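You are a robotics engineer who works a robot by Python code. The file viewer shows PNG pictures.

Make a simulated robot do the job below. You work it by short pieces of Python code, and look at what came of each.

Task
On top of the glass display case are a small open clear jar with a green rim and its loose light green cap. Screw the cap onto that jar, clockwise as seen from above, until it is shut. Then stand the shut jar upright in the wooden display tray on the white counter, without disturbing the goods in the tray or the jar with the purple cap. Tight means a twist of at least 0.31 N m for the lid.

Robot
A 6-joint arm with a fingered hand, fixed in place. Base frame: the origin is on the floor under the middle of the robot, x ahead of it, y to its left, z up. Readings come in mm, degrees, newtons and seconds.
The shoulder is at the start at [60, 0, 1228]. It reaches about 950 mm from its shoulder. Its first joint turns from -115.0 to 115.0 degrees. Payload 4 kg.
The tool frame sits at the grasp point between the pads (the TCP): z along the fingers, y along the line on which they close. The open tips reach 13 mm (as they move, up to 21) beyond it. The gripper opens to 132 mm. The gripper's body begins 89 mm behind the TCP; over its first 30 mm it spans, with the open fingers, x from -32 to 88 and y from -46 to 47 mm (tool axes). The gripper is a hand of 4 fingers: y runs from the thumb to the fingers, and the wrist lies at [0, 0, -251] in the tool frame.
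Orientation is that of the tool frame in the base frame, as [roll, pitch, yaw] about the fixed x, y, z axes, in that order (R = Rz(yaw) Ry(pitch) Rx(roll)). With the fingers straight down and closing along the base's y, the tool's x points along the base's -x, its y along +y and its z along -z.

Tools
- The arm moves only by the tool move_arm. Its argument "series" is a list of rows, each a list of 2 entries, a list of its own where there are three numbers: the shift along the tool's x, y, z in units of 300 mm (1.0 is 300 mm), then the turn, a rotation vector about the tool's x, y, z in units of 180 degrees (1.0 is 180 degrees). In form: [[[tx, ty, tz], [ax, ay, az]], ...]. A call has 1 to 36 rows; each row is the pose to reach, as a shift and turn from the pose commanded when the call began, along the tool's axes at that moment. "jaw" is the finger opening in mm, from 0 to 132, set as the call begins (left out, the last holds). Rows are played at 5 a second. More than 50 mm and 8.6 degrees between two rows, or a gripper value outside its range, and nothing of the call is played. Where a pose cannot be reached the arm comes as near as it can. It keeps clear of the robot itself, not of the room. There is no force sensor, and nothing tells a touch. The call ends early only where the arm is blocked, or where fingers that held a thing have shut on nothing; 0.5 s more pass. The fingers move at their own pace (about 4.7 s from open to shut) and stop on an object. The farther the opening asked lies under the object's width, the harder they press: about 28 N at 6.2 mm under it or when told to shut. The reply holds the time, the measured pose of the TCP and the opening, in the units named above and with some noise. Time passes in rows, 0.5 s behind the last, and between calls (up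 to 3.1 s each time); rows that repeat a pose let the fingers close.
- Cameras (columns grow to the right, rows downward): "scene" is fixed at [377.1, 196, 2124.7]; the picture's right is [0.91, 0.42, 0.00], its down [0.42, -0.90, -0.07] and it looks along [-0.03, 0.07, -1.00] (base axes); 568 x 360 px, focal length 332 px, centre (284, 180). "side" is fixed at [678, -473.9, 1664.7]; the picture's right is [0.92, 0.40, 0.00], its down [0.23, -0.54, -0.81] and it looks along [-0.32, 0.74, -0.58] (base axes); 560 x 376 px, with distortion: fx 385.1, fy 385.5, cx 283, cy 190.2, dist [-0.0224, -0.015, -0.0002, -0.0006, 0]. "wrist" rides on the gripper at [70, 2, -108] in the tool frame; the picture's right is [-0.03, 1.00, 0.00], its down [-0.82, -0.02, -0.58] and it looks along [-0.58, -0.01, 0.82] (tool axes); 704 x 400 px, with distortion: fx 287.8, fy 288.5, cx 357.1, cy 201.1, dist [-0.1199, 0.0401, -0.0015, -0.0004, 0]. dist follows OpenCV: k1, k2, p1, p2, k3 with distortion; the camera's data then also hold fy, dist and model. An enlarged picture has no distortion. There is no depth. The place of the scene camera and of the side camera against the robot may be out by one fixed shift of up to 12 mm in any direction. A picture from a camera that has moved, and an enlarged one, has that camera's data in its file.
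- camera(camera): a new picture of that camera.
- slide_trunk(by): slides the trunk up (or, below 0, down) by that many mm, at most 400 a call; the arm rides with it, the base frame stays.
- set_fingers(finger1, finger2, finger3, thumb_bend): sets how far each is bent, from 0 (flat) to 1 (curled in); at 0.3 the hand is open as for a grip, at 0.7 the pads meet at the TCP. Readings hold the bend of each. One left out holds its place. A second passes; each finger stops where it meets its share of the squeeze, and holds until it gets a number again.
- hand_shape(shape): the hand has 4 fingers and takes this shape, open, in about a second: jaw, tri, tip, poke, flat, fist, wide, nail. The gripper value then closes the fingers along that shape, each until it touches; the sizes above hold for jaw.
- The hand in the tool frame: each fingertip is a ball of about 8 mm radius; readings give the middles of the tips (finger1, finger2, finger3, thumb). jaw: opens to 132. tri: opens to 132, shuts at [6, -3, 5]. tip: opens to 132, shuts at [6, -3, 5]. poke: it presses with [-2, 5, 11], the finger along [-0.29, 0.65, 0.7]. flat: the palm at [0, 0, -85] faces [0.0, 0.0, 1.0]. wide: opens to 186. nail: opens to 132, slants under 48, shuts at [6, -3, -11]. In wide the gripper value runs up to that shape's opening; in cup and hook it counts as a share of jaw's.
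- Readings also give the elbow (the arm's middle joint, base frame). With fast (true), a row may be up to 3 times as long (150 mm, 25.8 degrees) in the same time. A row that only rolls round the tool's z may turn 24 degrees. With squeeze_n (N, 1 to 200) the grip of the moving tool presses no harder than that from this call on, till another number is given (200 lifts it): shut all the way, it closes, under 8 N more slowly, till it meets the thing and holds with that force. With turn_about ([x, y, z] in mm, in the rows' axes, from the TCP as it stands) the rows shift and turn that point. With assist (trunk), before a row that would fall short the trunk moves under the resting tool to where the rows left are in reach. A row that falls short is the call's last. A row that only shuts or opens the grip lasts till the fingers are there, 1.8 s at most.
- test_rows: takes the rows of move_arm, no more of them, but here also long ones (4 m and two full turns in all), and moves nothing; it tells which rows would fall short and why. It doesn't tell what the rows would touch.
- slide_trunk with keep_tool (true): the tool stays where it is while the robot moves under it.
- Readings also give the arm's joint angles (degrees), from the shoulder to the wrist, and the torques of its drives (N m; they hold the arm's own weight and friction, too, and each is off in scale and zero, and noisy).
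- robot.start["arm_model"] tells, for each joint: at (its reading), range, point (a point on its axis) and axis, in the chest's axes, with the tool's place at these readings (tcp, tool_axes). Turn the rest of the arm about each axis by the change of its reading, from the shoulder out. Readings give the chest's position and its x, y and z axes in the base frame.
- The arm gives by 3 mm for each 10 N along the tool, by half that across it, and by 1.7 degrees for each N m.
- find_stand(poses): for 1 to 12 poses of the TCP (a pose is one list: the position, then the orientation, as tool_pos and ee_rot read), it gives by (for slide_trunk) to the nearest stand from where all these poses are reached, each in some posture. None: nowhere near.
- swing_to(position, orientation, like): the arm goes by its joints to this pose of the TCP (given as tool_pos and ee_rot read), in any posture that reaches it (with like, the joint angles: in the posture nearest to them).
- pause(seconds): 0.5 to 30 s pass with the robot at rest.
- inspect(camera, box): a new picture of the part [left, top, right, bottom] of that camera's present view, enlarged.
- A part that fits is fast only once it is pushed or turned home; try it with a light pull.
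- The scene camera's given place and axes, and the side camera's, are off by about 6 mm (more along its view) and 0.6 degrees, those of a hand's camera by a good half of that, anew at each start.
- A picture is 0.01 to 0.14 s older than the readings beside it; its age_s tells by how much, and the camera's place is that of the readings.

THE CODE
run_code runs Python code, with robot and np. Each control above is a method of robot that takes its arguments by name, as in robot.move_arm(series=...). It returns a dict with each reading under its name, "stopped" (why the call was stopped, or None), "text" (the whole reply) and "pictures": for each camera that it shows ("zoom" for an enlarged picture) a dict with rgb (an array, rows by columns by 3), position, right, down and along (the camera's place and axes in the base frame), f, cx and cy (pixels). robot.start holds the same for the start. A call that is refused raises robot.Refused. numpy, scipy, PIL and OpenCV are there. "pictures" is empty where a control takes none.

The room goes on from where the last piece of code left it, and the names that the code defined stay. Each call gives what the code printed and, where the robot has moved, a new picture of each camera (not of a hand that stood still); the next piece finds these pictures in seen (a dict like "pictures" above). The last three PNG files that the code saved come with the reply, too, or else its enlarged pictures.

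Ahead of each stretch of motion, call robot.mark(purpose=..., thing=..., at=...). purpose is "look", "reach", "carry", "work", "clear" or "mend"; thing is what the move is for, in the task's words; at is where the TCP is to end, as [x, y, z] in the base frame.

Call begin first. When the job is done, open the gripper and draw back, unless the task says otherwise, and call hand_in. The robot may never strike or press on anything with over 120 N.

Request:
begin()

```text
The code runs in /workdir/runs/start0.
t: 0.0
tool_pos: [-53.0, 405.3, 1273.2]
ee_rot: [-179.9, 0.0, -180.0]
grip_width: 132.0
shape: jaw
bend: [0.3, 0.3, 0.3, 0.3]
fingertips: [[17.9, 73.9, 4.5], [-18.0, 73.9, 5.4], [-17.8, -73.7, 4.6], [17.7, -74.3, 5.0]]
joint angles: [-105.4, 13.6, 0.0, 98.0, 0.0, 68.4, 15.4]
joint torques: [-0.21, -12.1, 0.59, -5.99, 0.03, 0.06, 0.0]
elbow: [28.0, 122.2, 1599.5]
trunk travel left (down, up): [-935.0, 55.0]
chest position: [0.6, 1.4, 1228.2]
chest axes: [[1.0, -0.0002, 0.0], [0.0002, 1.0, 0.0], [0.0, 0.0, 1.0]]
at 0 s; pictures: scene, wrist, side
```

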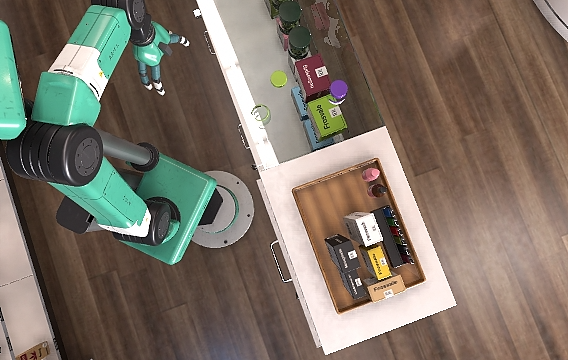

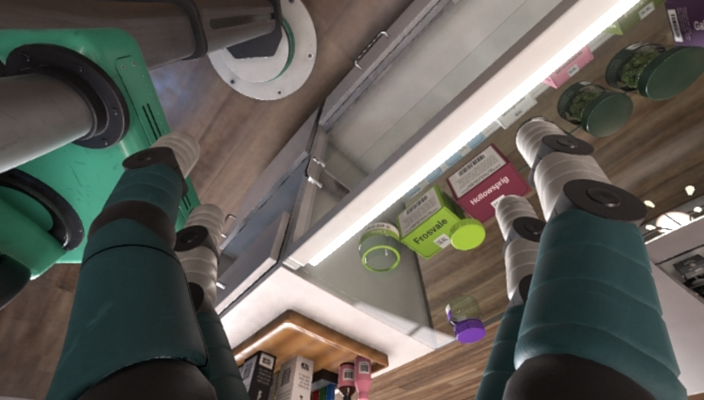

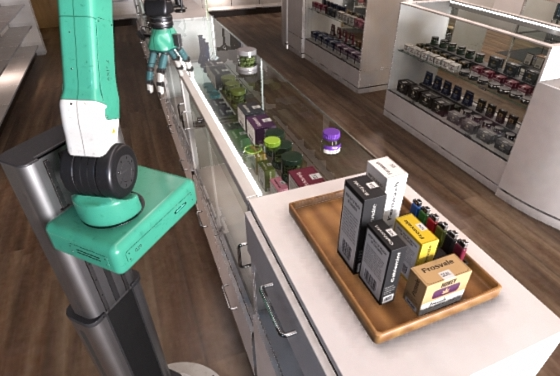

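```python
from PIL import Image
import json
print({k:v for k,v in robot.start.items() if k not in('pictures',)})
for c,p in robot.start['pictures'].items():
    print(c,{k:v for k,v in p.items() if k!='rgb'})
Z={}
def zoom(name,cam,box):
    r=robot.inspect(camera=cam,box=box)
    p=r['pictures']['zoom']; Z[name]=p
    print(name,p['rgb'].shape,{k:v for k,v in p.items() if k!='rgb'})
    Image.fromarray(p['rgb']).save(name+'.png')
    return p
zoom('sc1','scene',[235,60,305,130])
zoom('si1','side',[230,120,300,185])
zoom('wr1','wrist',[345,200,500,290])
```

```text
{'stopped': None, 'text': 't: 0.0\ntool_pos: [-53.0, 405.3, 1273.2]\nee_rot: [-179.9, 0.0, -180.0]\ngrip_width: 132.0\nshape: jaw\nbend: [0.3, 0.3, 0.3, 0.3]\nfingertips: [[17.9, 73.9, 4.5], [-18.0, 73.9, 5.4], [-17.8, -73.7, 4.6], [17.7, -74.3, 5.0]]\njoint angles: [-105.4, 13.6, 0.0, 98.0, 0.0, 68.4, 15.4]\njoint torques: [-0.21, -12.1, 0.59, -5.99, 0.03, 0.06, 0.0]\nelbow: [28.0, 122.2, 1599.5]\ntrunk travel left (down, up): [-935.0, 55.0]\nchest position: [0.6, 1.4, 1228.2]\nchest axes: [[1.0, -0.0002, 0.0], [0.0002, 1.0, 0.0], [0.0, 0.0, 1.0]]', 't': 0.0, 'tool_pos': [-53.0, 405.3, 1273.2], 'ee_rot': [-179.9, 0.0, -180.0], 'grip_width': 132.0, 'shape': 'jaw', 'bend': [0.3, 0.3, 0.3, 0.3], 'fingertips': [[17.9, 73.9, 4.5], [-18.0, 73.9, 5.4], [-17.8, -73.7, 4.6], [17.7, -74.3, 5.0]], 'joint angles': [-105.4, 13.6, 0.0, 98.0, 0.0, 68.4, 15.4], 'joint torques': [-0.21, -12.1, 0.59, -5.99, 0.03, 0.06, 0.0], 'elbow': [28.0, 122.2, 1599.5], 'trunk travel left (down, up)': [-935.0, 55.0], 'chest position': [0.6, 1.4, 1228.2], 'chest axes': [[1.0, -0.0002, 0.0], [0.0002, 1.0, 0.0], [0.0, 0.0, 1.0]], 'arm_model': {'at': [-105.4, 13.61, 0.0, 98.01, 0.0, 68.38, 15.41], 'range': [[-112.0, 112.0], [-18.0, 155.0], [0.0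, 0.0], [2.0, 147.0], [-164.0, 164.0], [-115.0, 115.0], [-172.0, 172.0]], 'point': [[60.0, 0.0, -100.0], [60.0, 0.0, 0.0], [52.7, 26.5, 113.7], [26.0, 123.3, 370.1], [-1.3, 222.7, 369.4], [-51.7, 405.6, 294.2], [-51.7, 405.6, 224.2]], 'axis': [[0.0, 0.0, -1.0], [-0.9641, -0.2656, 0.0], [0.0, 0.0, 0.0], [-0.9641, -0.2656, 0.0], [-0.2469, 0.8963, -0.3684], [-0.9641, -0.2656, -0.0001], [0.0001, 0.0, -1.0]], 'slides': [False, False, False, False, False, False, False], 'tcp': [-51.7, 405.6, 42.9], 'tool_axes': [[-1.0, 0.0001, -0.0001], [0.0001, 1.0, 0.0], [0.0001, 0.0, -1.0]]}}
scene {'position': array([ 377.1,  196. , 2124.7]), 'right': array([0.9062, 0.4229, 0.    ]), 'down': array([ 0.4217, -0.9036, -0.0749]), 'along': array([-0.0317,  0.0679, -0.9972]), 'f': 332.2, 'cx': 284.0, 'cy': 180.0, 'age_s': 0.038}
wrist {'position': array([-120.5,  407.2, 1378.6]), 'right': array([ 2.470e-02,  9.997e-01, -7.000e-04]), 'down': array([ 0.816 , -0.0198,  0.5777]), 'along': array([ 0.5776, -0.0148, -0.8162]), 'f': 287.8, 'cx': 357.1, 'cy': 201.1, 'fy': 288.5, 'dist': array([-0.1199,  0.0401, -0.0015, -0.0004,  0.    ]), 'model': 'radial', 'age_s': 0.029}
side {'position': array([ 678. , -473.9, 1664.7]), 'right': array([0.9165, 0.3999, 0.    ]), 'down': array([ 0.2335, -0.5351, -0.8119]), 'along': array([-0.3247,  0.7441, -0.5838]), 'f': 385.1, 'cx': 283.0, 'cy': 190.2, 'fy': 385.5, 'dist': array([-0.0224, -0.015 , -0.0002, -0.0006,  0.    ]), 'model': 'radial', 'age_s': 0.044}
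sc1 (360, 568, 3) {'position': array([ 377.1,  196. , 2124.7]), 'right': array([0.9062, 0.4229, 0.    ]), 'down': array([ 0.4217, -0.9036, -0.0749]), 'along': array([-0.0317,  0.0679, -0.9972]), 'f': 1708.2, 'cx': 356.0, 'cy': 617.1, 'age_s': 0.038}
si1 (375, 560, 3) {'position': array([ 678. , -473.9, 1664.7]), 'right': array([0.9165, 0.3999, 0.    ]), 'down': array([ 0.2335, -0.5351, -0.8119]), 'along': array([-0.3247,  0.7441, -0.5838]), 'f': 2224.6, 'cx': 384.0, 'cy': 405.5, 'age_s': 0.044}
wr1 (397, 704, 3) {'position': array([-120.5,  407.2, 1378.6]), 'right': array([ 2.470e-02,  9.997e-01, -7.000e-04]), 'down': array([ 0.816 , -0.0198,  0.5777]), 'along': array([ 0.5776, -0.0148, -0.8162]), 'f': 1219.0, 'cx': 62.2, 'cy': 4.5, 'age_s': 0.029}
at 0 s; pictures: sc1.png, si1.png, wr1.png
```

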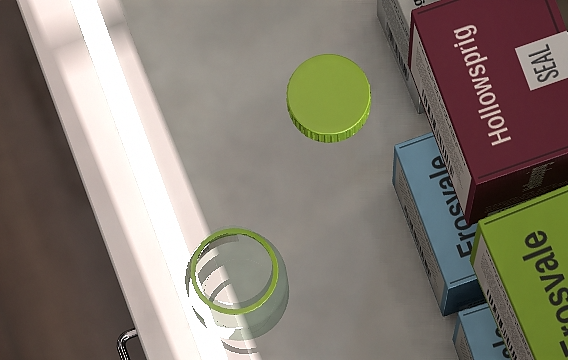

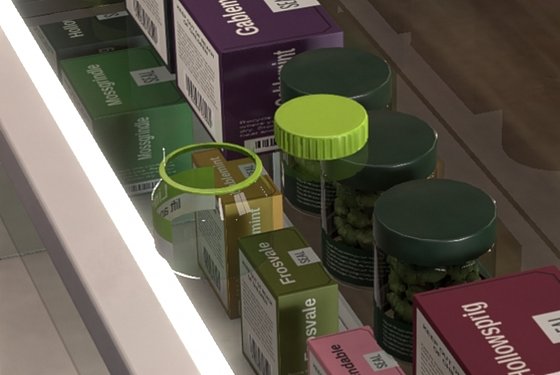

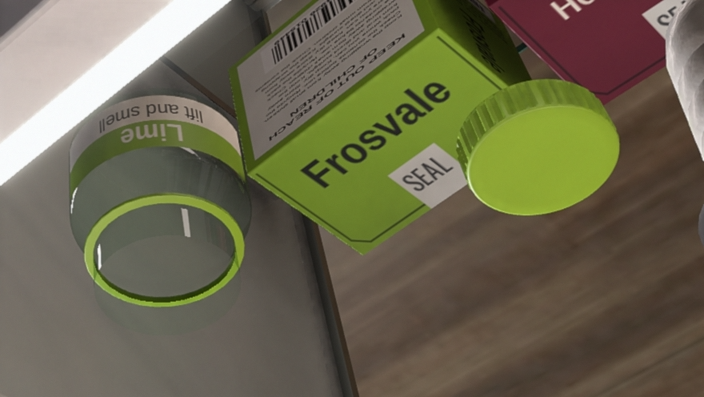

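```python
import cv2
def ray(p,u,v):
    if 'dist' in p:
        K=np.array([[p['f'],0,p['cx']],[0,p.get('fy',p['f']),p['cy']],[0,0,1]])
        x,y=cv2.undistortPoints(np.array([[[u,v]]],float),K,np.array(p['dist'])).ravel()
    else:
        x,y=(u-p['cx'])/p['f'],(v-p['cy'])/p['f']
    d=p['along']+x*p['right']+y*p['down']
    return np.array(p['position']),d/np.linalg.norm(d)
def tri(*obs):
    A=np.zeros((3,3));b=np.zeros(3);rs=[]
    for p,u,v in obs:
        o,d=ray(p,u,v);M=np.eye(3)-np.outer(d,d);A+=M;b+=M@o;rs.append((o,M))
    X=np.linalg.solve(A,b)
    return X.round(1),[(M@(o-X)).round(1) for o,M in rs]
def onz(p,u,v,z):
    o,d=ray(p,u,v);return (o+d*(z-o[2])/d[2]).round(1)
def proj(p,X):
    X=np.atleast_2d(X)-p['position']
    x=X@p['right']/(X@p['along']);y=X@p['down']/(X@p['along'])
    if 'dist' in p:
        k1,k2,p1,p2,k3=p['dist'];r2=x*x+y*y;s=1+k1*r2+k2*r2**2+k3*r2**3
        x,y=x*s+2*p1*x*y+p2*(r2+2*x*x),y*s+p1*(r2+2*y*y)+2*p2*x*y
    return np.c_[p['f']*x+p['cx'],p.get('fy',p['f'])*y+p['cy']]
print('cap',tri((Z['sc1'],329,94),(Z['si1'],321,114),(Z['wr1'],543,160)))
print('rim',tri((Z['sc1'],235,271),(Z['si1'],211,168),(Z['wr1'],164,250)))
zoom('sc2','scene',[270,130,450,330])
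zoom('si2','side',[240,110,520,350])
zoom('wr2','wrist',[220,280,500,400])
```

```text
cap (array([ 183.8,  570.8, 1047.3]), [array([-0.5, -1. , -0.3]), array([-1. , -2. , -2.6]), array([1.4, 3. , 2.9])])
rim (array([ 186.2,  430.8, 1085.1]), [array([-1.1, -0.8,  0. ]), array([-1.3, -2.5, -2.8]), array([2.3, 3.3, 2.8])])
sc2 (360, 568, 3) {'position': array([ 377.1,  196. , 2124.7]), 'right': array([0.9062, 0.4229, 0.    ]), 'down': array([ 0.4217, -0.9036, -0.0749]), 'along': array([-0.0317,  0.0679, -0.9972]), 'f': 597.9, 'cx': 147.2, 'cy': 90.0, 'age_s': 0.038}
si2 (375, 560, 3) {'position': array([ 678. , -473.9, 1664.7]), 'right': array([0.9165, 0.3999, 0.    ]), 'down': array([ 0.2335, -0.5351, -0.8119]), 'along': array([-0.3247,  0.7441, -0.5838]), 'f': 592.9, 'cx': 127.2, 'cy': 124.9, 'age_s': 0.044}
wr2 (397, 704, 3) {'position': array([-120.5,  407.2, 1378.6]), 'right': array([ 2.470e-02,  9.997e-01, -7.000e-04]), 'down': array([ 0.816 , -0.0198,  0.5777]), 'along': array([ 0.5776, -0.0148, -0.8162]), 'f': 669.8, 'cx': 344.0, 'cy': -119.2, 'age_s': 0.029}
at 0 s; pictures: sc2.png, si2.png, wr2.png
```

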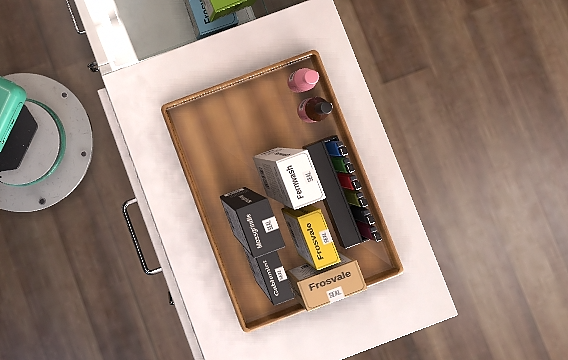

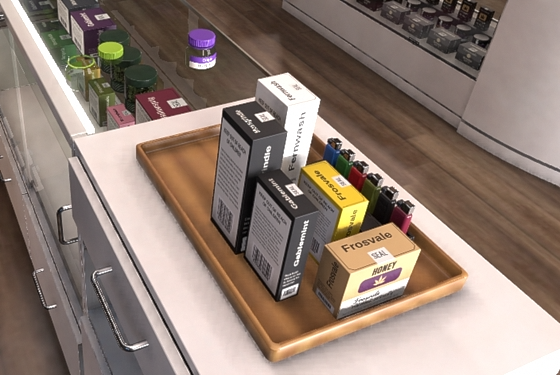

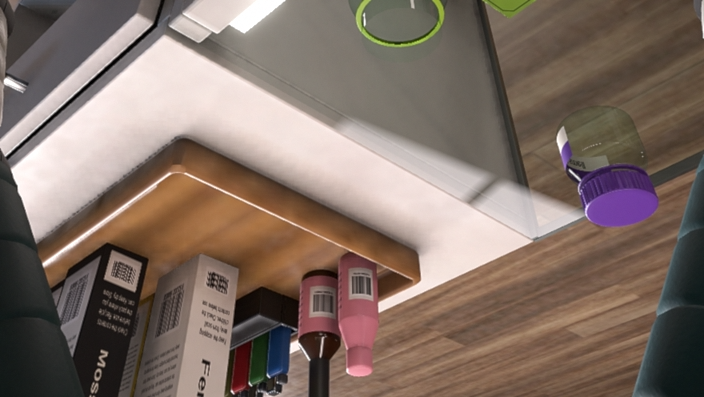

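```python
zoom('si3','side',[215,120,308,183])
zoom('wr3','wrist',[325,212,442,279])
zoom('wr4','wrist',[410,203,527,270])
def up(name,box,s,out):
    im=Image.fromarray(Z[name]['rgb']).crop(box);im=im.resize((im.width*s,im.height*s),Image.BICUBIC);im.save(out)
up('si3',(130,80,400,330),4,'a.png')
up('wr3',(170,0,490,397),3,'b.png')
up('sc1',(160,40,400,360),3,'c.png')
```

```text
si3 (375, 560, 3) {'position': array([ 678. , -473.9, 1664.7]), 'right': array([0.9165, 0.3999, 0.    ]), 'down': array([ 0.2335, -0.5351, -0.8119]), 'along': array([-0.3247,  0.7441, -0.5838]), 'f': 2294.8, 'cx': 408.1, 'cy': 418.3, 'age_s': 0.044}
wr3 (397, 704, 3) {'position': array([-120.5,  407.2, 1378.6]), 'right': array([ 2.470e-02,  9.997e-01, -7.000e-04]), 'down': array([ 0.816 , -0.0198,  0.5777]), 'along': array([ 0.5776, -0.0148, -0.8162]), 'f': 1667.8, 'cx': 194.9, 'cy': -63.3, 'age_s': 0.029}
wr4 (397, 704, 3) {'position': array([-120.5,  407.2, 1378.6]), 'right': array([ 2.470e-02,  9.997e-01, -7.000e-04]), 'down': array([ 0.816 , -0.0198,  0.5777]), 'along': array([ 0.5776, -0.0148, -0.8162]), 'f': 1617.8, 'cx': -298.6, 'cy': -10.3, 'age_s': 0.029}
at 0 s; pictures: a.png, b.png, c.png
```

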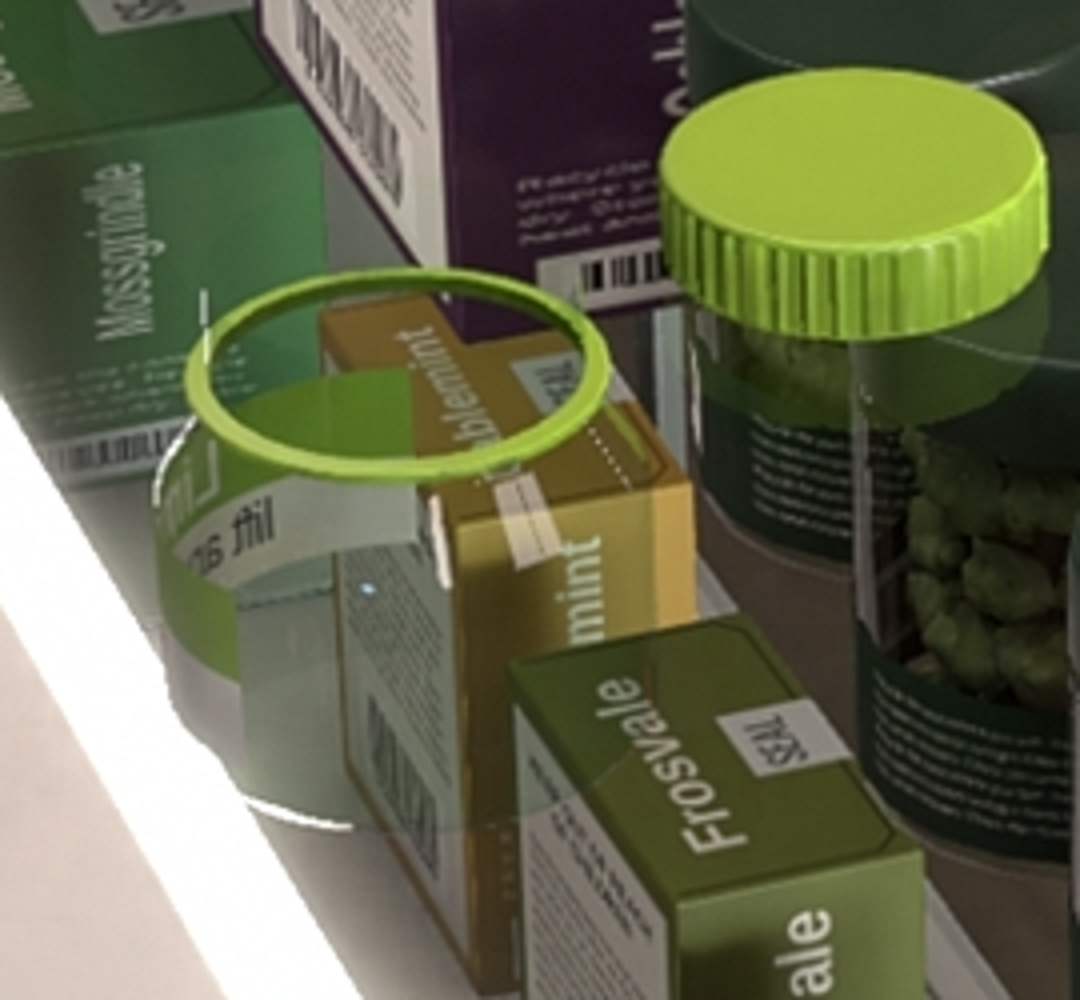

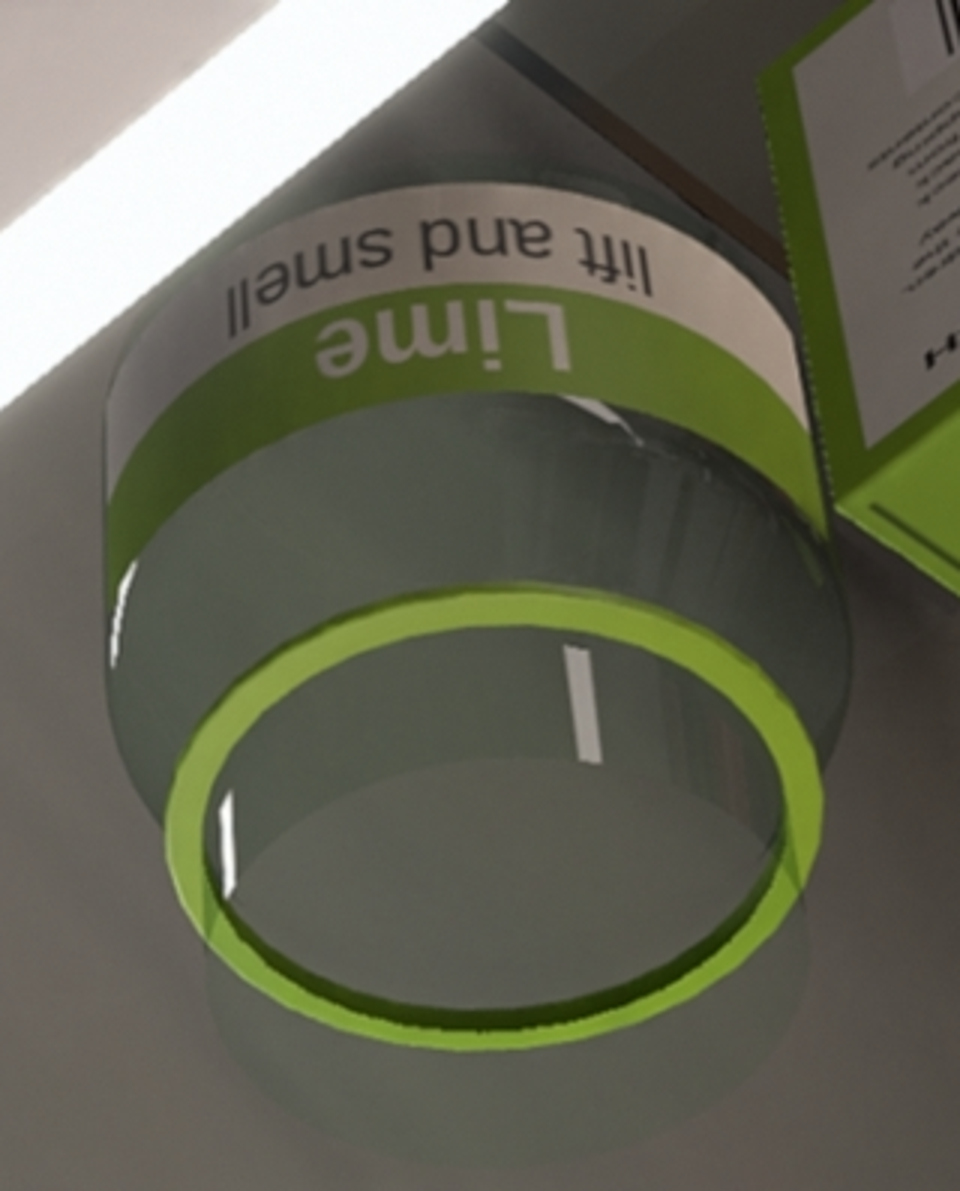

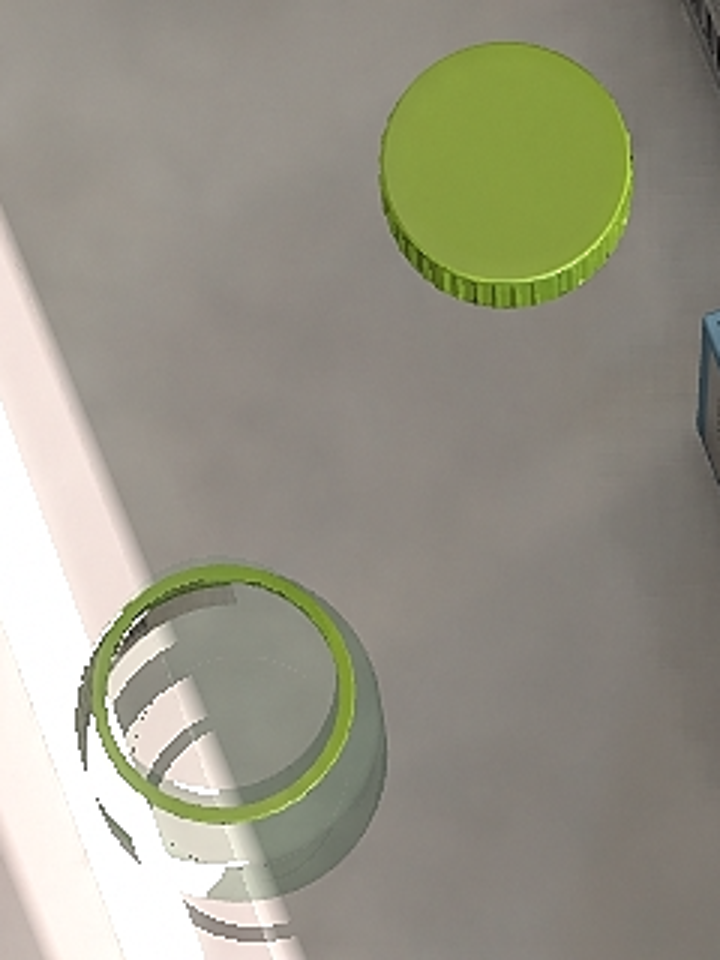

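```python
from scipy.optimize import least_squares
from PIL import ImageDraw
def circ(c,r,n=180):
    t=np.linspace(0,2*np.pi,n);return np.c_[c[0]+r*np.cos(t),c[1]+r*np.sin(t),np.full(n,c[2])]
A=lambda pts:[(130+x/4-.375,80+y/4-.375) for x,y in pts]
B=lambda pts:[(170+x/3-.33,y/3-.33) for x,y in pts]
C=lambda pts:[(160+x/3-.33,40+y/3-.33) for x,y in pts]
def fitc(p,pts,z):
    P=np.array([onz(p,u,v,z) for u,v in pts])[:,:2]
    s=least_squares(lambda q:np.linalg.norm(P-q[:2],axis=1)-q[2],[*P.mean(0),25]);return s.x.round(1),np.abs(s.fun).max().round(2)
ringB=B([(165,845),(500,590),(823,800),(480,1050),(205,945),(803,885),(700,640),(260,670)])
ringA=A([(185,375),(400,267),(611,365),(400,474)])
ringC=C([(93,695),(223,564),(355,690),(223,820)])
for z in(1080,1083,1085,1088,1091):
    print(z,fitc(Z['wr3'],ringB,z),fitc(Z['si3'],ringA,z),fitc(Z['sc1'],ringC,z))
neck=B([(207,985),(500,1168),(808,940),(300,1110),(700,1110)])
for z in(1095,1098,1101,1104): print('neck',z,fitc(Z['wr3'],neck,z))
capA=A([(660,168),(850,68),(1046,160),(850,250)])
capC=C([(381,160),(506,42),(631,160),(506,281)])
for z in(1042,1045,1048,1051):print('cap',z,fitc(Z['si3'],capA,z),fitc(Z['sc1'],capC,z))
up('wr4',(170,0,520,330),3,'a.png')
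```

```text
1080 (array([198.3, 434.7,  28. ]), np.float64(0.3)) (array([182. , 433.2,  27. ]), np.float64(0.26)) (array([183.6, 431.4,  27.1]), np.float64(0.04))
1083 (array([195.1, 434.4,  27.7]), np.float64(0.28)) (array([184.5, 428.6,  26.9]), np.float64(0.25)) (array([184.2, 430.7,  27.1]), np.float64(0.06))
1085 (array([193. , 434.2,  27.5]), np.float64(0.25)) (array([186.3, 425.4,  26.8]), np.float64(0.2)) (array([184.5, 430.2,  27. ]), np.float64(0.05))
1088 (array([189.8, 434. ,  27.3]), np.float64(0.26)) (array([188.8, 420.8,  26.7]), np.float64(0.25)) (array([185.1, 429.6,  26.9]), np.float64(0.05))
1091 (array([186.6, 433.7,  27. ]), np.float64(0.28)) (array([191.3, 416.2,  26.5]), np.float64(0.26)) (array([185.7, 428.9,  26.8]), np.float64(0.06))
neck 1095 (array([198.6, 435. ,  24.9]), np.float64(0.43))
neck 1098 (array([195.3, 434.7,  24.6]), np.float64(0.44))
neck 1101 (array([191.9, 434.5,  24.3]), np.float64(0.4))
neck 1104 (array([188.5, 434.2,  24.1]), np.float64(0.44))
cap 1042 (array([181.3, 571.8,  27.2]), np.float64(0.2)) (array([181.9, 571.7,  26.9]), np.float64(0.24))
cap 1045 (array([183.7, 566.8,  27.1]), np.float64(0.22)) (array([182.4, 570.6,  26.8]), np.float64(0.24))
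cap 1048 (array([186.1, 561.7,  27. ]), np.float64(0.22)) (array([183. , 569.6,  26.7]), np.float64(0.27))
cap 1051 (array([188.5, 556.7,  26.8]), np.float64(0.18)) (array([183.5, 568.6,  26.7]), np.float64(0.26))
at 0 s; pictures: a.png
```

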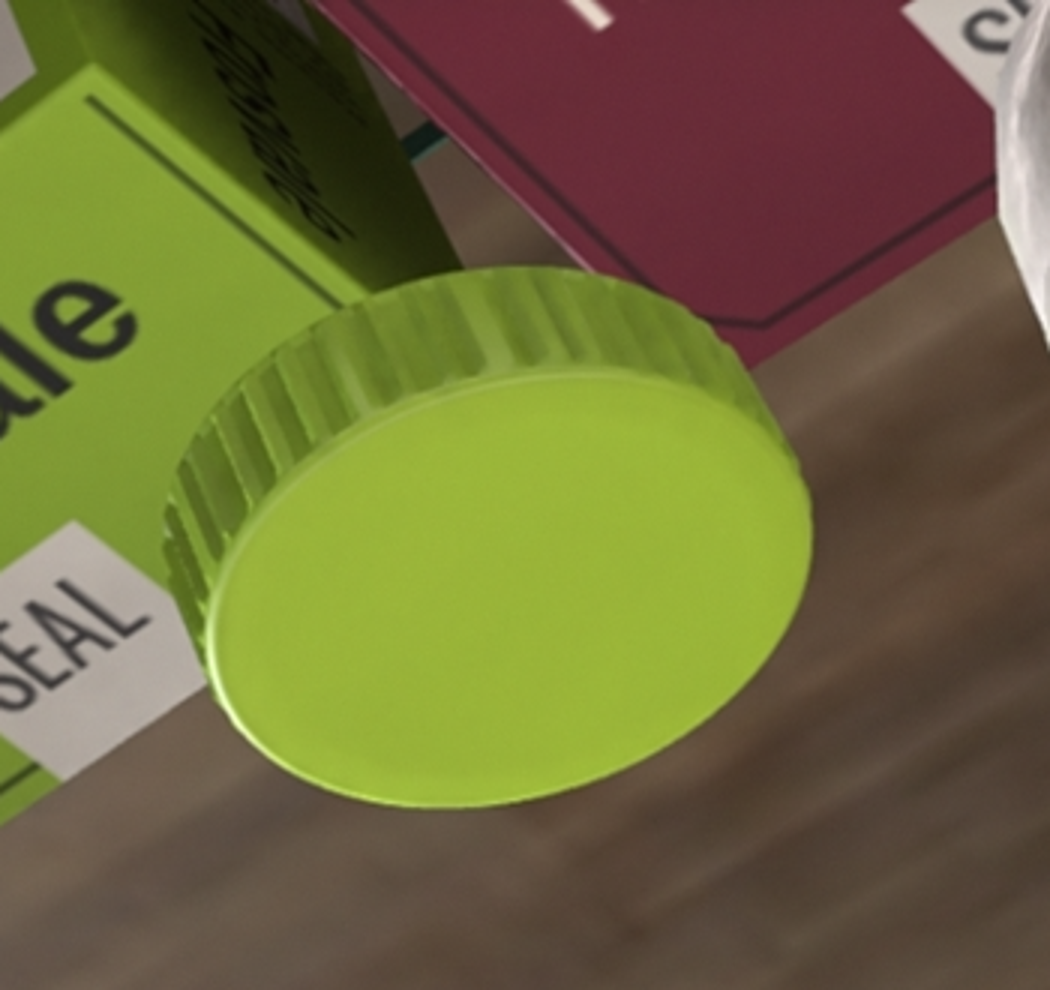

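```python
from scipy.spatial.transform import Rotation as Rot
r=robot.camera(camera='wrist')
print(r['text']); print(r.keys())
for i in range(5):
    r=robot.camera(camera='wrist');p=r['pictures']['wrist']
    print(r.get('t'),r.get('tool_pos'),r.get('ee_rot'),r.get('joint torques'),p['position'],p['along'])
```

```text
taken
dict_keys(['stopped', 'text', 'taken', 'pictures'])
None None None None [-120.5  407.2 1378.6] [ 0.5776 -0.0148 -0.8162]
None None None None [-120.5  407.2 1378.6] [ 0.5776 -0.0148 -0.8162]
None None None None [-120.5  407.2 1378.6] [ 0.5776 -0.0148 -0.8162]
None None None None [-120.5  407.2 1378.6] [ 0.5776 -0.0148 -0.8162]
None None None None [-120.5  407.2 1378.6] [ 0.5776 -0.0148 -0.8162]
at 0 s; pictures: none, as the robot has not moved
```

```python
def Ryaw(y): return Rot.from_euler('xyz',[180,0,y],degrees=True)
cmd={'p':np.array([-51.7,405.6,1271.5]),'R':Ryaw(180)}
LOG=[]
def rows_of(poses):
    out=[]
    for p,R in poses:
        out.append([list(cmd['R'].inv().apply(np.array(p)-cmd['p'])/300),list((cmd['R'].inv()*R).as_rotvec(degrees=True)/180)])
    return out
def show(r):
    for k in('t','stopped','tool_pos','ee_rot','grip_width','fingertips','joint angles','joint torques','chest position'): print(' ',k,r.get(k))
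def go(poses,quiet=False,**kw):
    r=robot.move_arm(series=rows_of(poses),**kw)
    cmd['p']=np.array(poses[-1][0],float);cmd['R']=poses[-1][1]
    LOG.append((cmd['p'].copy(),cmd['R'],r))
    if not quiet: print('cmd',cmd['p'].round(1),cmd['R'].as_euler('xyz',degrees=True).round(1));show(r)
    if r['stopped']: print('STOPPED',r['text'])
    return r
n=14
path=[]
for i in range(1,n+1):
    s=i/n
    p=cmd['p']+(np.array([184,570,1125])-cmd['p'])*np.array([s,s,s**1.5])
    path.append((p,Ryaw(180+115*s)))
print(robot.test_rows(series=rows_of(path+[([184,570,1050],Ryaw(295)),([184,570,1130],Ryaw(295)),([186,431,1130],Ryaw(328)),([186,431,1100],Ryaw(328))]))['text'])
D=lambda pts:[(170+x/3-.33,y/3-.33) for x,y in pts]
capD=D([(205,640),(440,808),(811,530),(580,365),(280,468),(690,730),(280,765)])
capDb=D([(162,540),(520,267),(250,380),(700,315),(370,295)])
for z in(1045,1048,1051,1054):print('cap',z,fitc(Z['wr4'],capD,z))
for z in(1028,1031,1034,1037):print('capb',z,fitc(Z['wr4'],capDb,z))
capAb=A([(665,255),(850,341),(1047,240),(730,315),(980,310)])
for z in(1025,1028,1031):print('capb side',z,fitc(Z['si3'],capAb,z))
print('tray corner',tri((Z['sc2'],164,107),(Z['si2'],138,150),(Z['wr2'],178,170)))
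print('tray corner',tri((Z['sc2'],245,329),(Z['si2'],273,350)),tri((Z['sc2'],402,270),(Z['si2'],466,274)),tri((Z['sc2'],315,52),(Z['wr2'],417,280)))
print('counter',tri((Z['sc2'],103,75),(Z['si2'],75,140),(Z['wr2'],165,35)))
print('purple',tri((robot.start['pictures']['scene'],339,88),(Z['si2'],201,35),(Z['wr2'],621,207)))
```

```text
every row is in reach
fingertips at the last pose, as now bent (base frame): [[162.0, 359.0, 1095.0], [132.0, 378.0, 1095.0], [210.0, 503.0, 1095.0], [240.0, 484.0, 1095.0]]
cap 1045 (array([190.5, 576. ,  27.6]), np.float64(0.61))
cap 1048 (array([187.6, 574.6,  27.4]), np.float64(0.56))
cap 1051 (array([184.9, 573. ,  27.1]), np.float64(0.61))
cap 1054 (array([182.1, 571.5,  26.9]), np.float64(0.56))
capb 1028 (array([193.9, 578.5,  28.4]), np.float64(0.64))
capb 1031 (array([191.3, 577. ,  28.1]), np.float64(0.62))
capb 1034 (array([188.5, 575.5,  27.9]), np.float64(0.59))
capb 1037 (array([185.7, 574. ,  27.5]), np.float64(0.57))
capb side 1025 (array([178.9, 576.8,  27.3]), np.float64(0.9))
capb side 1028 (array([181.2, 571.9,  27.2]), np.float64(0.88))
capb side 1031 (array([183.6, 567. ,  27.1]), np.float64(0.86))
tray corner (array([ 385.7,  252.5, 1059.4]), [array([-2.5,  1.2,  0.1]), array([-2.4, -5.9, -5.8]), array([4.9, 4.7, 5.8])])
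tray corner (array([ 672.1,  -37.4, 1056.6]), [array([1.4, 0.4, 0.3]), array([-1.4, -0.4, -0.3])]) (array([ 877.9,  170.8, 1059.5]), [array([1.7, 0.2, 0.8]), array([-1.7, -0.2, -0.8])]) (array([ 586.4,  459.2, 1065.1]), [array([-0.1, -2.6, -0.6]), array([0.1, 2.6, 0.6])])
counter (array([ 259.1,  260.4, 1031.7]), [array([-1.9,  0.7,  0.3]), array([-1.2, -3.1, -2.7]), array([3.1, 2.3, 2.5])])
purple (array([ 378. ,  602. , 1103.4]), [array([0.7, 0. , 0. ]), array([-1.8, -2.5, -3.8]), array([1.1, 2.5, 3.8])])
at 0 s; pictures: scene, wrist, side
```

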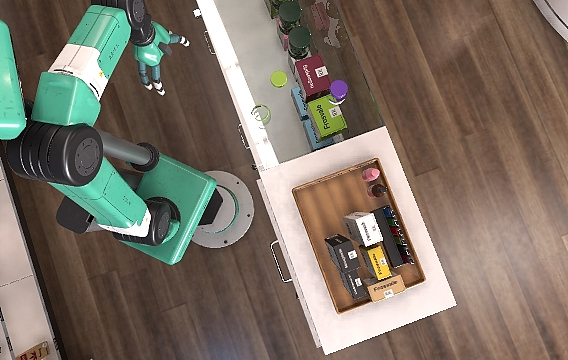

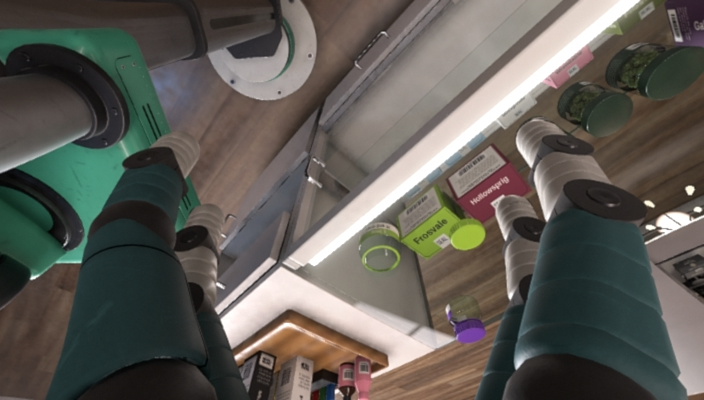

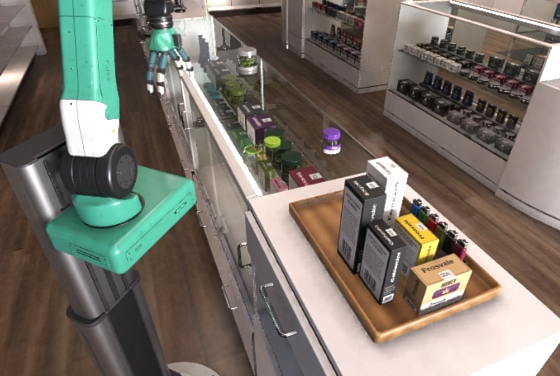

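```python
robot.mark(purpose='reach',thing='light green cap',at=[184,570,1055])
path=[]
for i in range(1,n+1):
    s=i/n
    p=cmd['p']+(np.array([184,570,1105])-cmd['p'])*np.array([1-(1-s)**1.4,1-(1-s)**1.4,s**1.5])
    path.append((p,Ryaw(180+115*s)))
r=go(path,jaw=70)
print({k:v for k,v in r['pictures']['wrist'].items() if k!='rgb'})
```

```text
cmd [ 184.  570. 1105.] [180.   0. -65.]
  t 3.2
  stopped None
  tool_pos [185.5, 569.6, 1105.1]
  ee_rot [179.8, -0.2, -65.0]
  grip_width 69.5
  fingertips [[18.7, 43.6, 5.6], [-18.1, 43.2, 4.2], [-18.7, -43.0, 5.1], [18.2, -43.5, 5.0]]
  joint angles [-77.7, 45.9, 0.0, 73.8, 0.1, 60.6, -127.4]
  joint torques [0.13, -20.45, 0.83, -5.86, -0.11, -0.02, 0.01]
  chest position [0.7, 1.5, 1228.2]
Traceback (most recent call last):
  File "code7", line 9, in <module>
    print({k:v for k,v in r['pictures']['wrist'].items() if k!='rgb'})
                          ~~~~~~~~~~~~~^^^^^^^^^
KeyError: 'wrist'
at 3 s; pictures: scene, wrist, side
```

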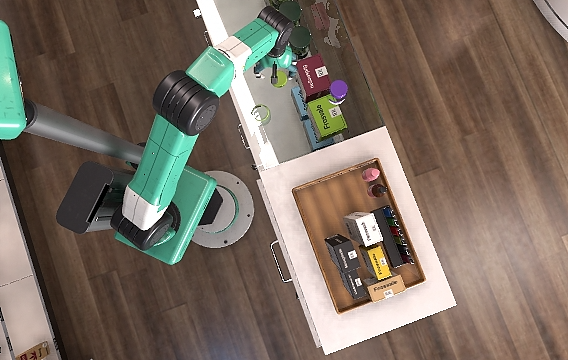

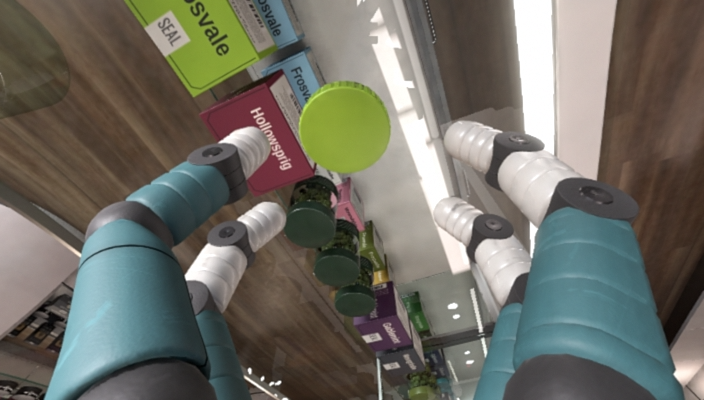

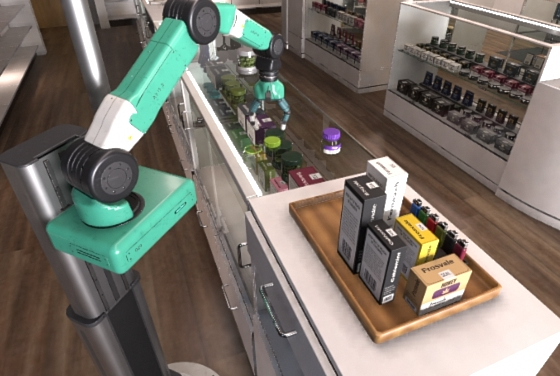

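```python
am=robot.start['arm_model']
def fk(r):
    q=r['joint angles'];p=np.array(am['tcp']);R=np.array(am['tool_axes']).T
    for j in range(6,-1,-1):
        ax=np.array(am['axis'][j])
        if not ax.any():continue
        M=Rot.from_rotvec(ax/np.linalg.norm(ax)*np.radians(q[j]-am['at'][j])).as_matrix();o=np.array(am['point'][j])
        p=o+M@(p-o);R=M@R
    return p+np.array([0,0,r['chest position'][2]]),Rot.from_matrix(R)
print(fk(r)[0],fk(r)[1].as_euler('xyz',degrees=True))
zoom('wr5','wrist',[215,70,505,240])
zoom('si5','side',[228,95,321,158])
zoom('sc5','scene',[230,45,324,105])
def overlay(name,curves,out,s=2,balls=[]):
    p=Z[name];im=Image.fromarray(p['rgb']);im=im.resize((im.width*s,im.height*s),Image.BICUBIC);d=ImageDraw.Draw(im)
    for X in curves:
        for u,v in (proj(p,X)+.5)*s-.5: d.point((u,v),fill='red');d.point((u+1,v),fill='red')
    for X in balls:
        w=X-p['position'];w/=np.linalg.norm(w);a=np.cross(w,[0,0,1.]);a/=np.linalg.norm(a);b=np.cross(w,a);t=np.linspace(0,2*np.pi,50)[:,None]
        for u,v in (proj(p,X+8*(a*np.cos(t)+b*np.sin(t)))+.5)*s-.5: d.point((u,v),fill='blue');d.point((u+1,v),fill='blue')
    im.save(out)
tips=cmd['p']+cmd['R'].apply([[18,43.2,5],[-18,43.2,5],[-18,-43.2,5],[18,-43.2,5]])
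for nm,o in(('wr5','a.png'),('si5','b.png'),('sc5','c.png')): overlay(nm,[circ([184,570,1047],27)],o,2,tips)
```

```text
[ 184.01736649  570.39342242 1105.14302852] [179.75217032  -0.19011137 -64.94384067]
wr5 (397, 704, 3) {'position': array([ 212.4,  506.7, 1213.4]), 'right': array([-0.9172, -0.3984,  0.0062]), 'down': array([-0.3234,  0.7533,  0.5728]), 'along': array([-0.2329,  0.5233, -0.8198]), 'f': 642.0, 'cx': 344.5, 'cy': 306.8, 'age_s': 0.03}
si5 (375, 560, 3) {'position': array([ 678. , -473.9, 1664.7]), 'right': array([0.9165, 0.3999, 0.    ]), 'down': array([ 0.2335, -0.5351, -0.8119]), 'along': array([-0.3247,  0.7441, -0.5838]), 'f': 2291.9, 'cx': 330.5, 'cy': 566.8, 'age_s': 0.045}
sc5 (360, 568, 3) {'position': array([ 377.1,  196. , 2124.7]), 'right': array([0.9062, 0.4229, 0.    ]), 'down': array([ 0.4217, -0.9036, -0.0749]), 'along': array([-0.0317,  0.0679, -0.9972]), 'f': 1992.9, 'cx': 326.0, 'cy': 810.0, 'age_s': 0.039}
at 3 s; pictures: a.png, b.png, c.png
```

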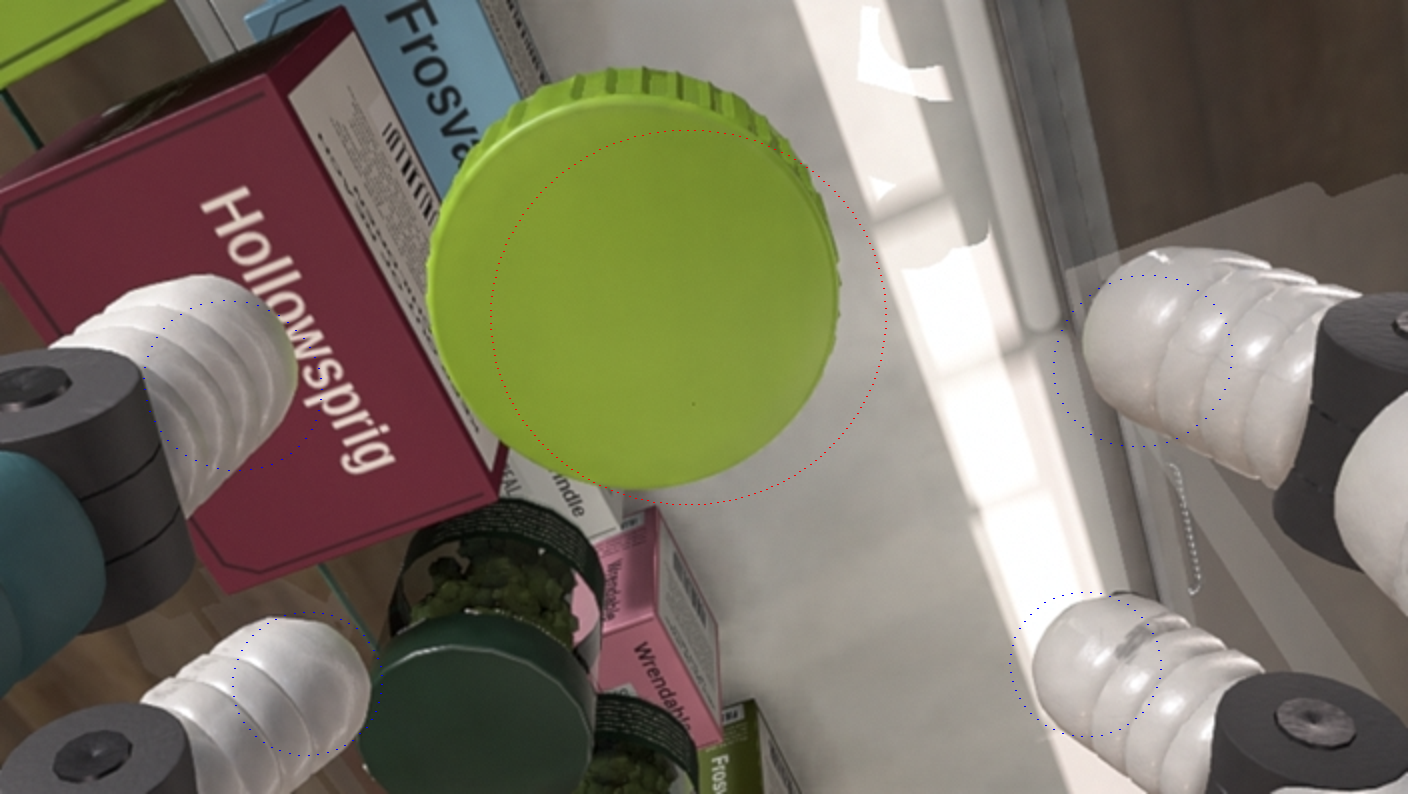

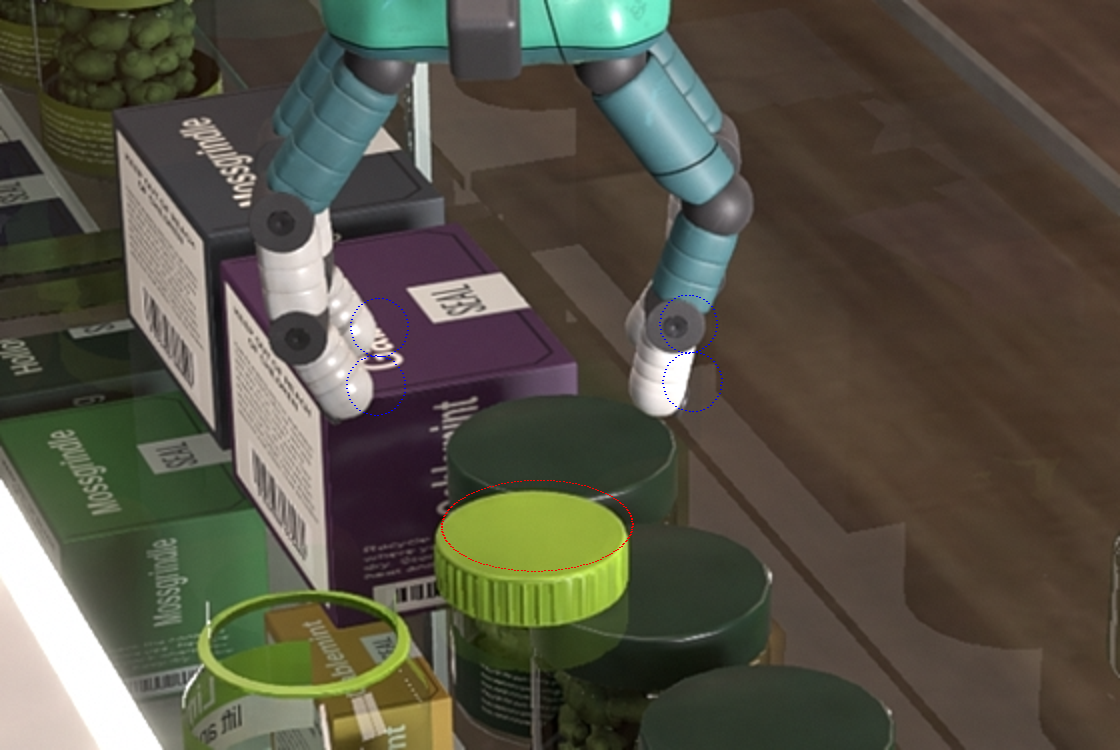

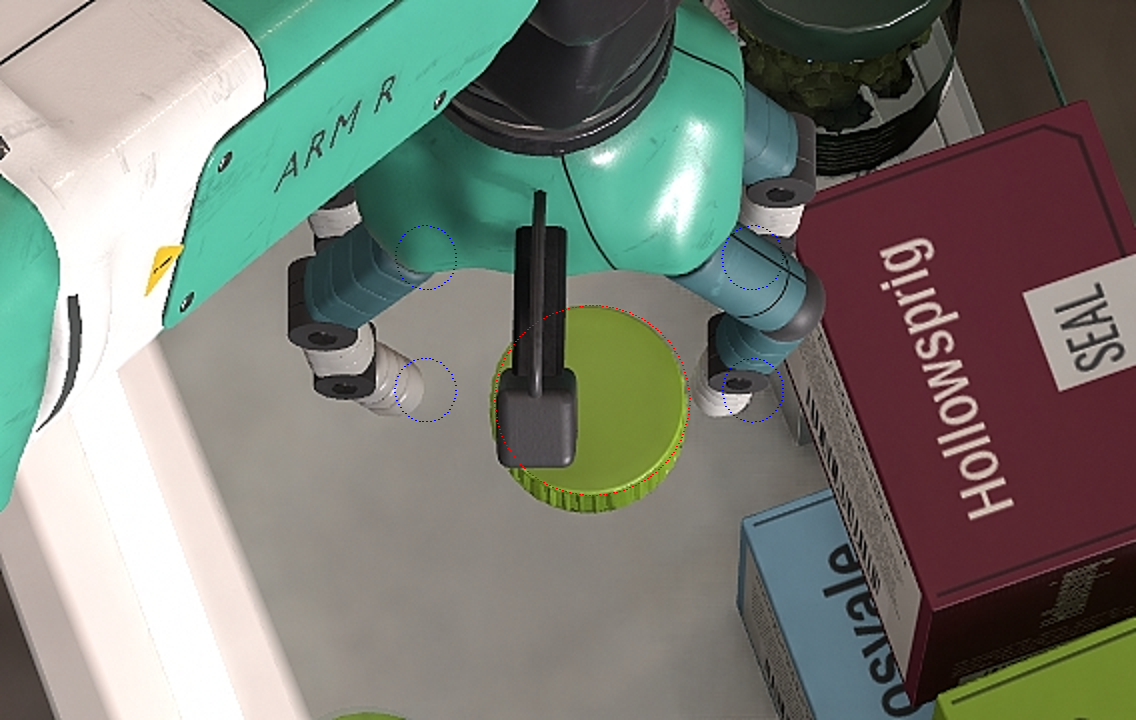

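```python
POSE={}
for nm in('wr1','wr2','wr3','wr4'):POSE[nm]=fk(robot.start)
POSE['wr5']=fk(r)
def mount(nm):
    p=Z[nm];t,R=POSE[nm]
    return R.inv().apply(p['position']-t),R.inv().apply(np.array([p['right'],p['down'],p['along']]))
print(mount('wr1'),mount('wr5'),sep='\n')
zoom('wr6','wrist',[190,110,310,260]);POSE['wr6']=POSE['wr5']
zoom('wr7','wrist',[410,105,530,255]);POSE['wr7']=POSE['wr5']
up('wr6',(190,0,520,397),3,'a.png');up('wr7',(190,0,520,397),3,'b.png')
up('si5',(120,120,380,330),4,'c.png')
```

```text
(array([  68.79926458,    1.64187925, -107.38235268]), array([[-2.47744055e-02,  9.99698157e-01,  7.02464994e-04],
       [-8.16056289e-01, -1.98607975e-02, -5.77618397e-01],
       [-5.77517273e-01, -1.48430199e-02,  8.16257756e-01]]))
(array([  70.07847925,    1.73018206, -108.018568  ]), array([[-0.02751152,  0.99962797, -0.00196752],
       [-0.81746615, -0.02357193, -0.57562292],
       [-0.5754055 , -0.01417604,  0.8178416 ]]))
wr6 (397, 704, 3) {'position': array([ 212.4,  506.7, 1213.4]), 'right': array([-0.9172, -0.3984,  0.0062]), 'down': array([-0.3234,  0.7533,  0.5728]), 'along': array([-0.2329,  0.5233, -0.8198]), 'f': 728.7, 'cx': 633.7, 'cy': 240.8, 'age_s': 0.03}
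wr7 (397, 704, 3) {'position': array([ 212.4,  506.7, 1213.4]), 'right': array([-0.9172, -0.3984,  0.0062]), 'down': array([-0.3234,  0.7533,  0.5728]), 'along': array([-0.2329,  0.5233, -0.8198]), 'f': 725.4, 'cx': 55.0, 'cy': 254.1, 'age_s': 0.03}
at 3 s; pictures: a.png, b.png, c.png
```

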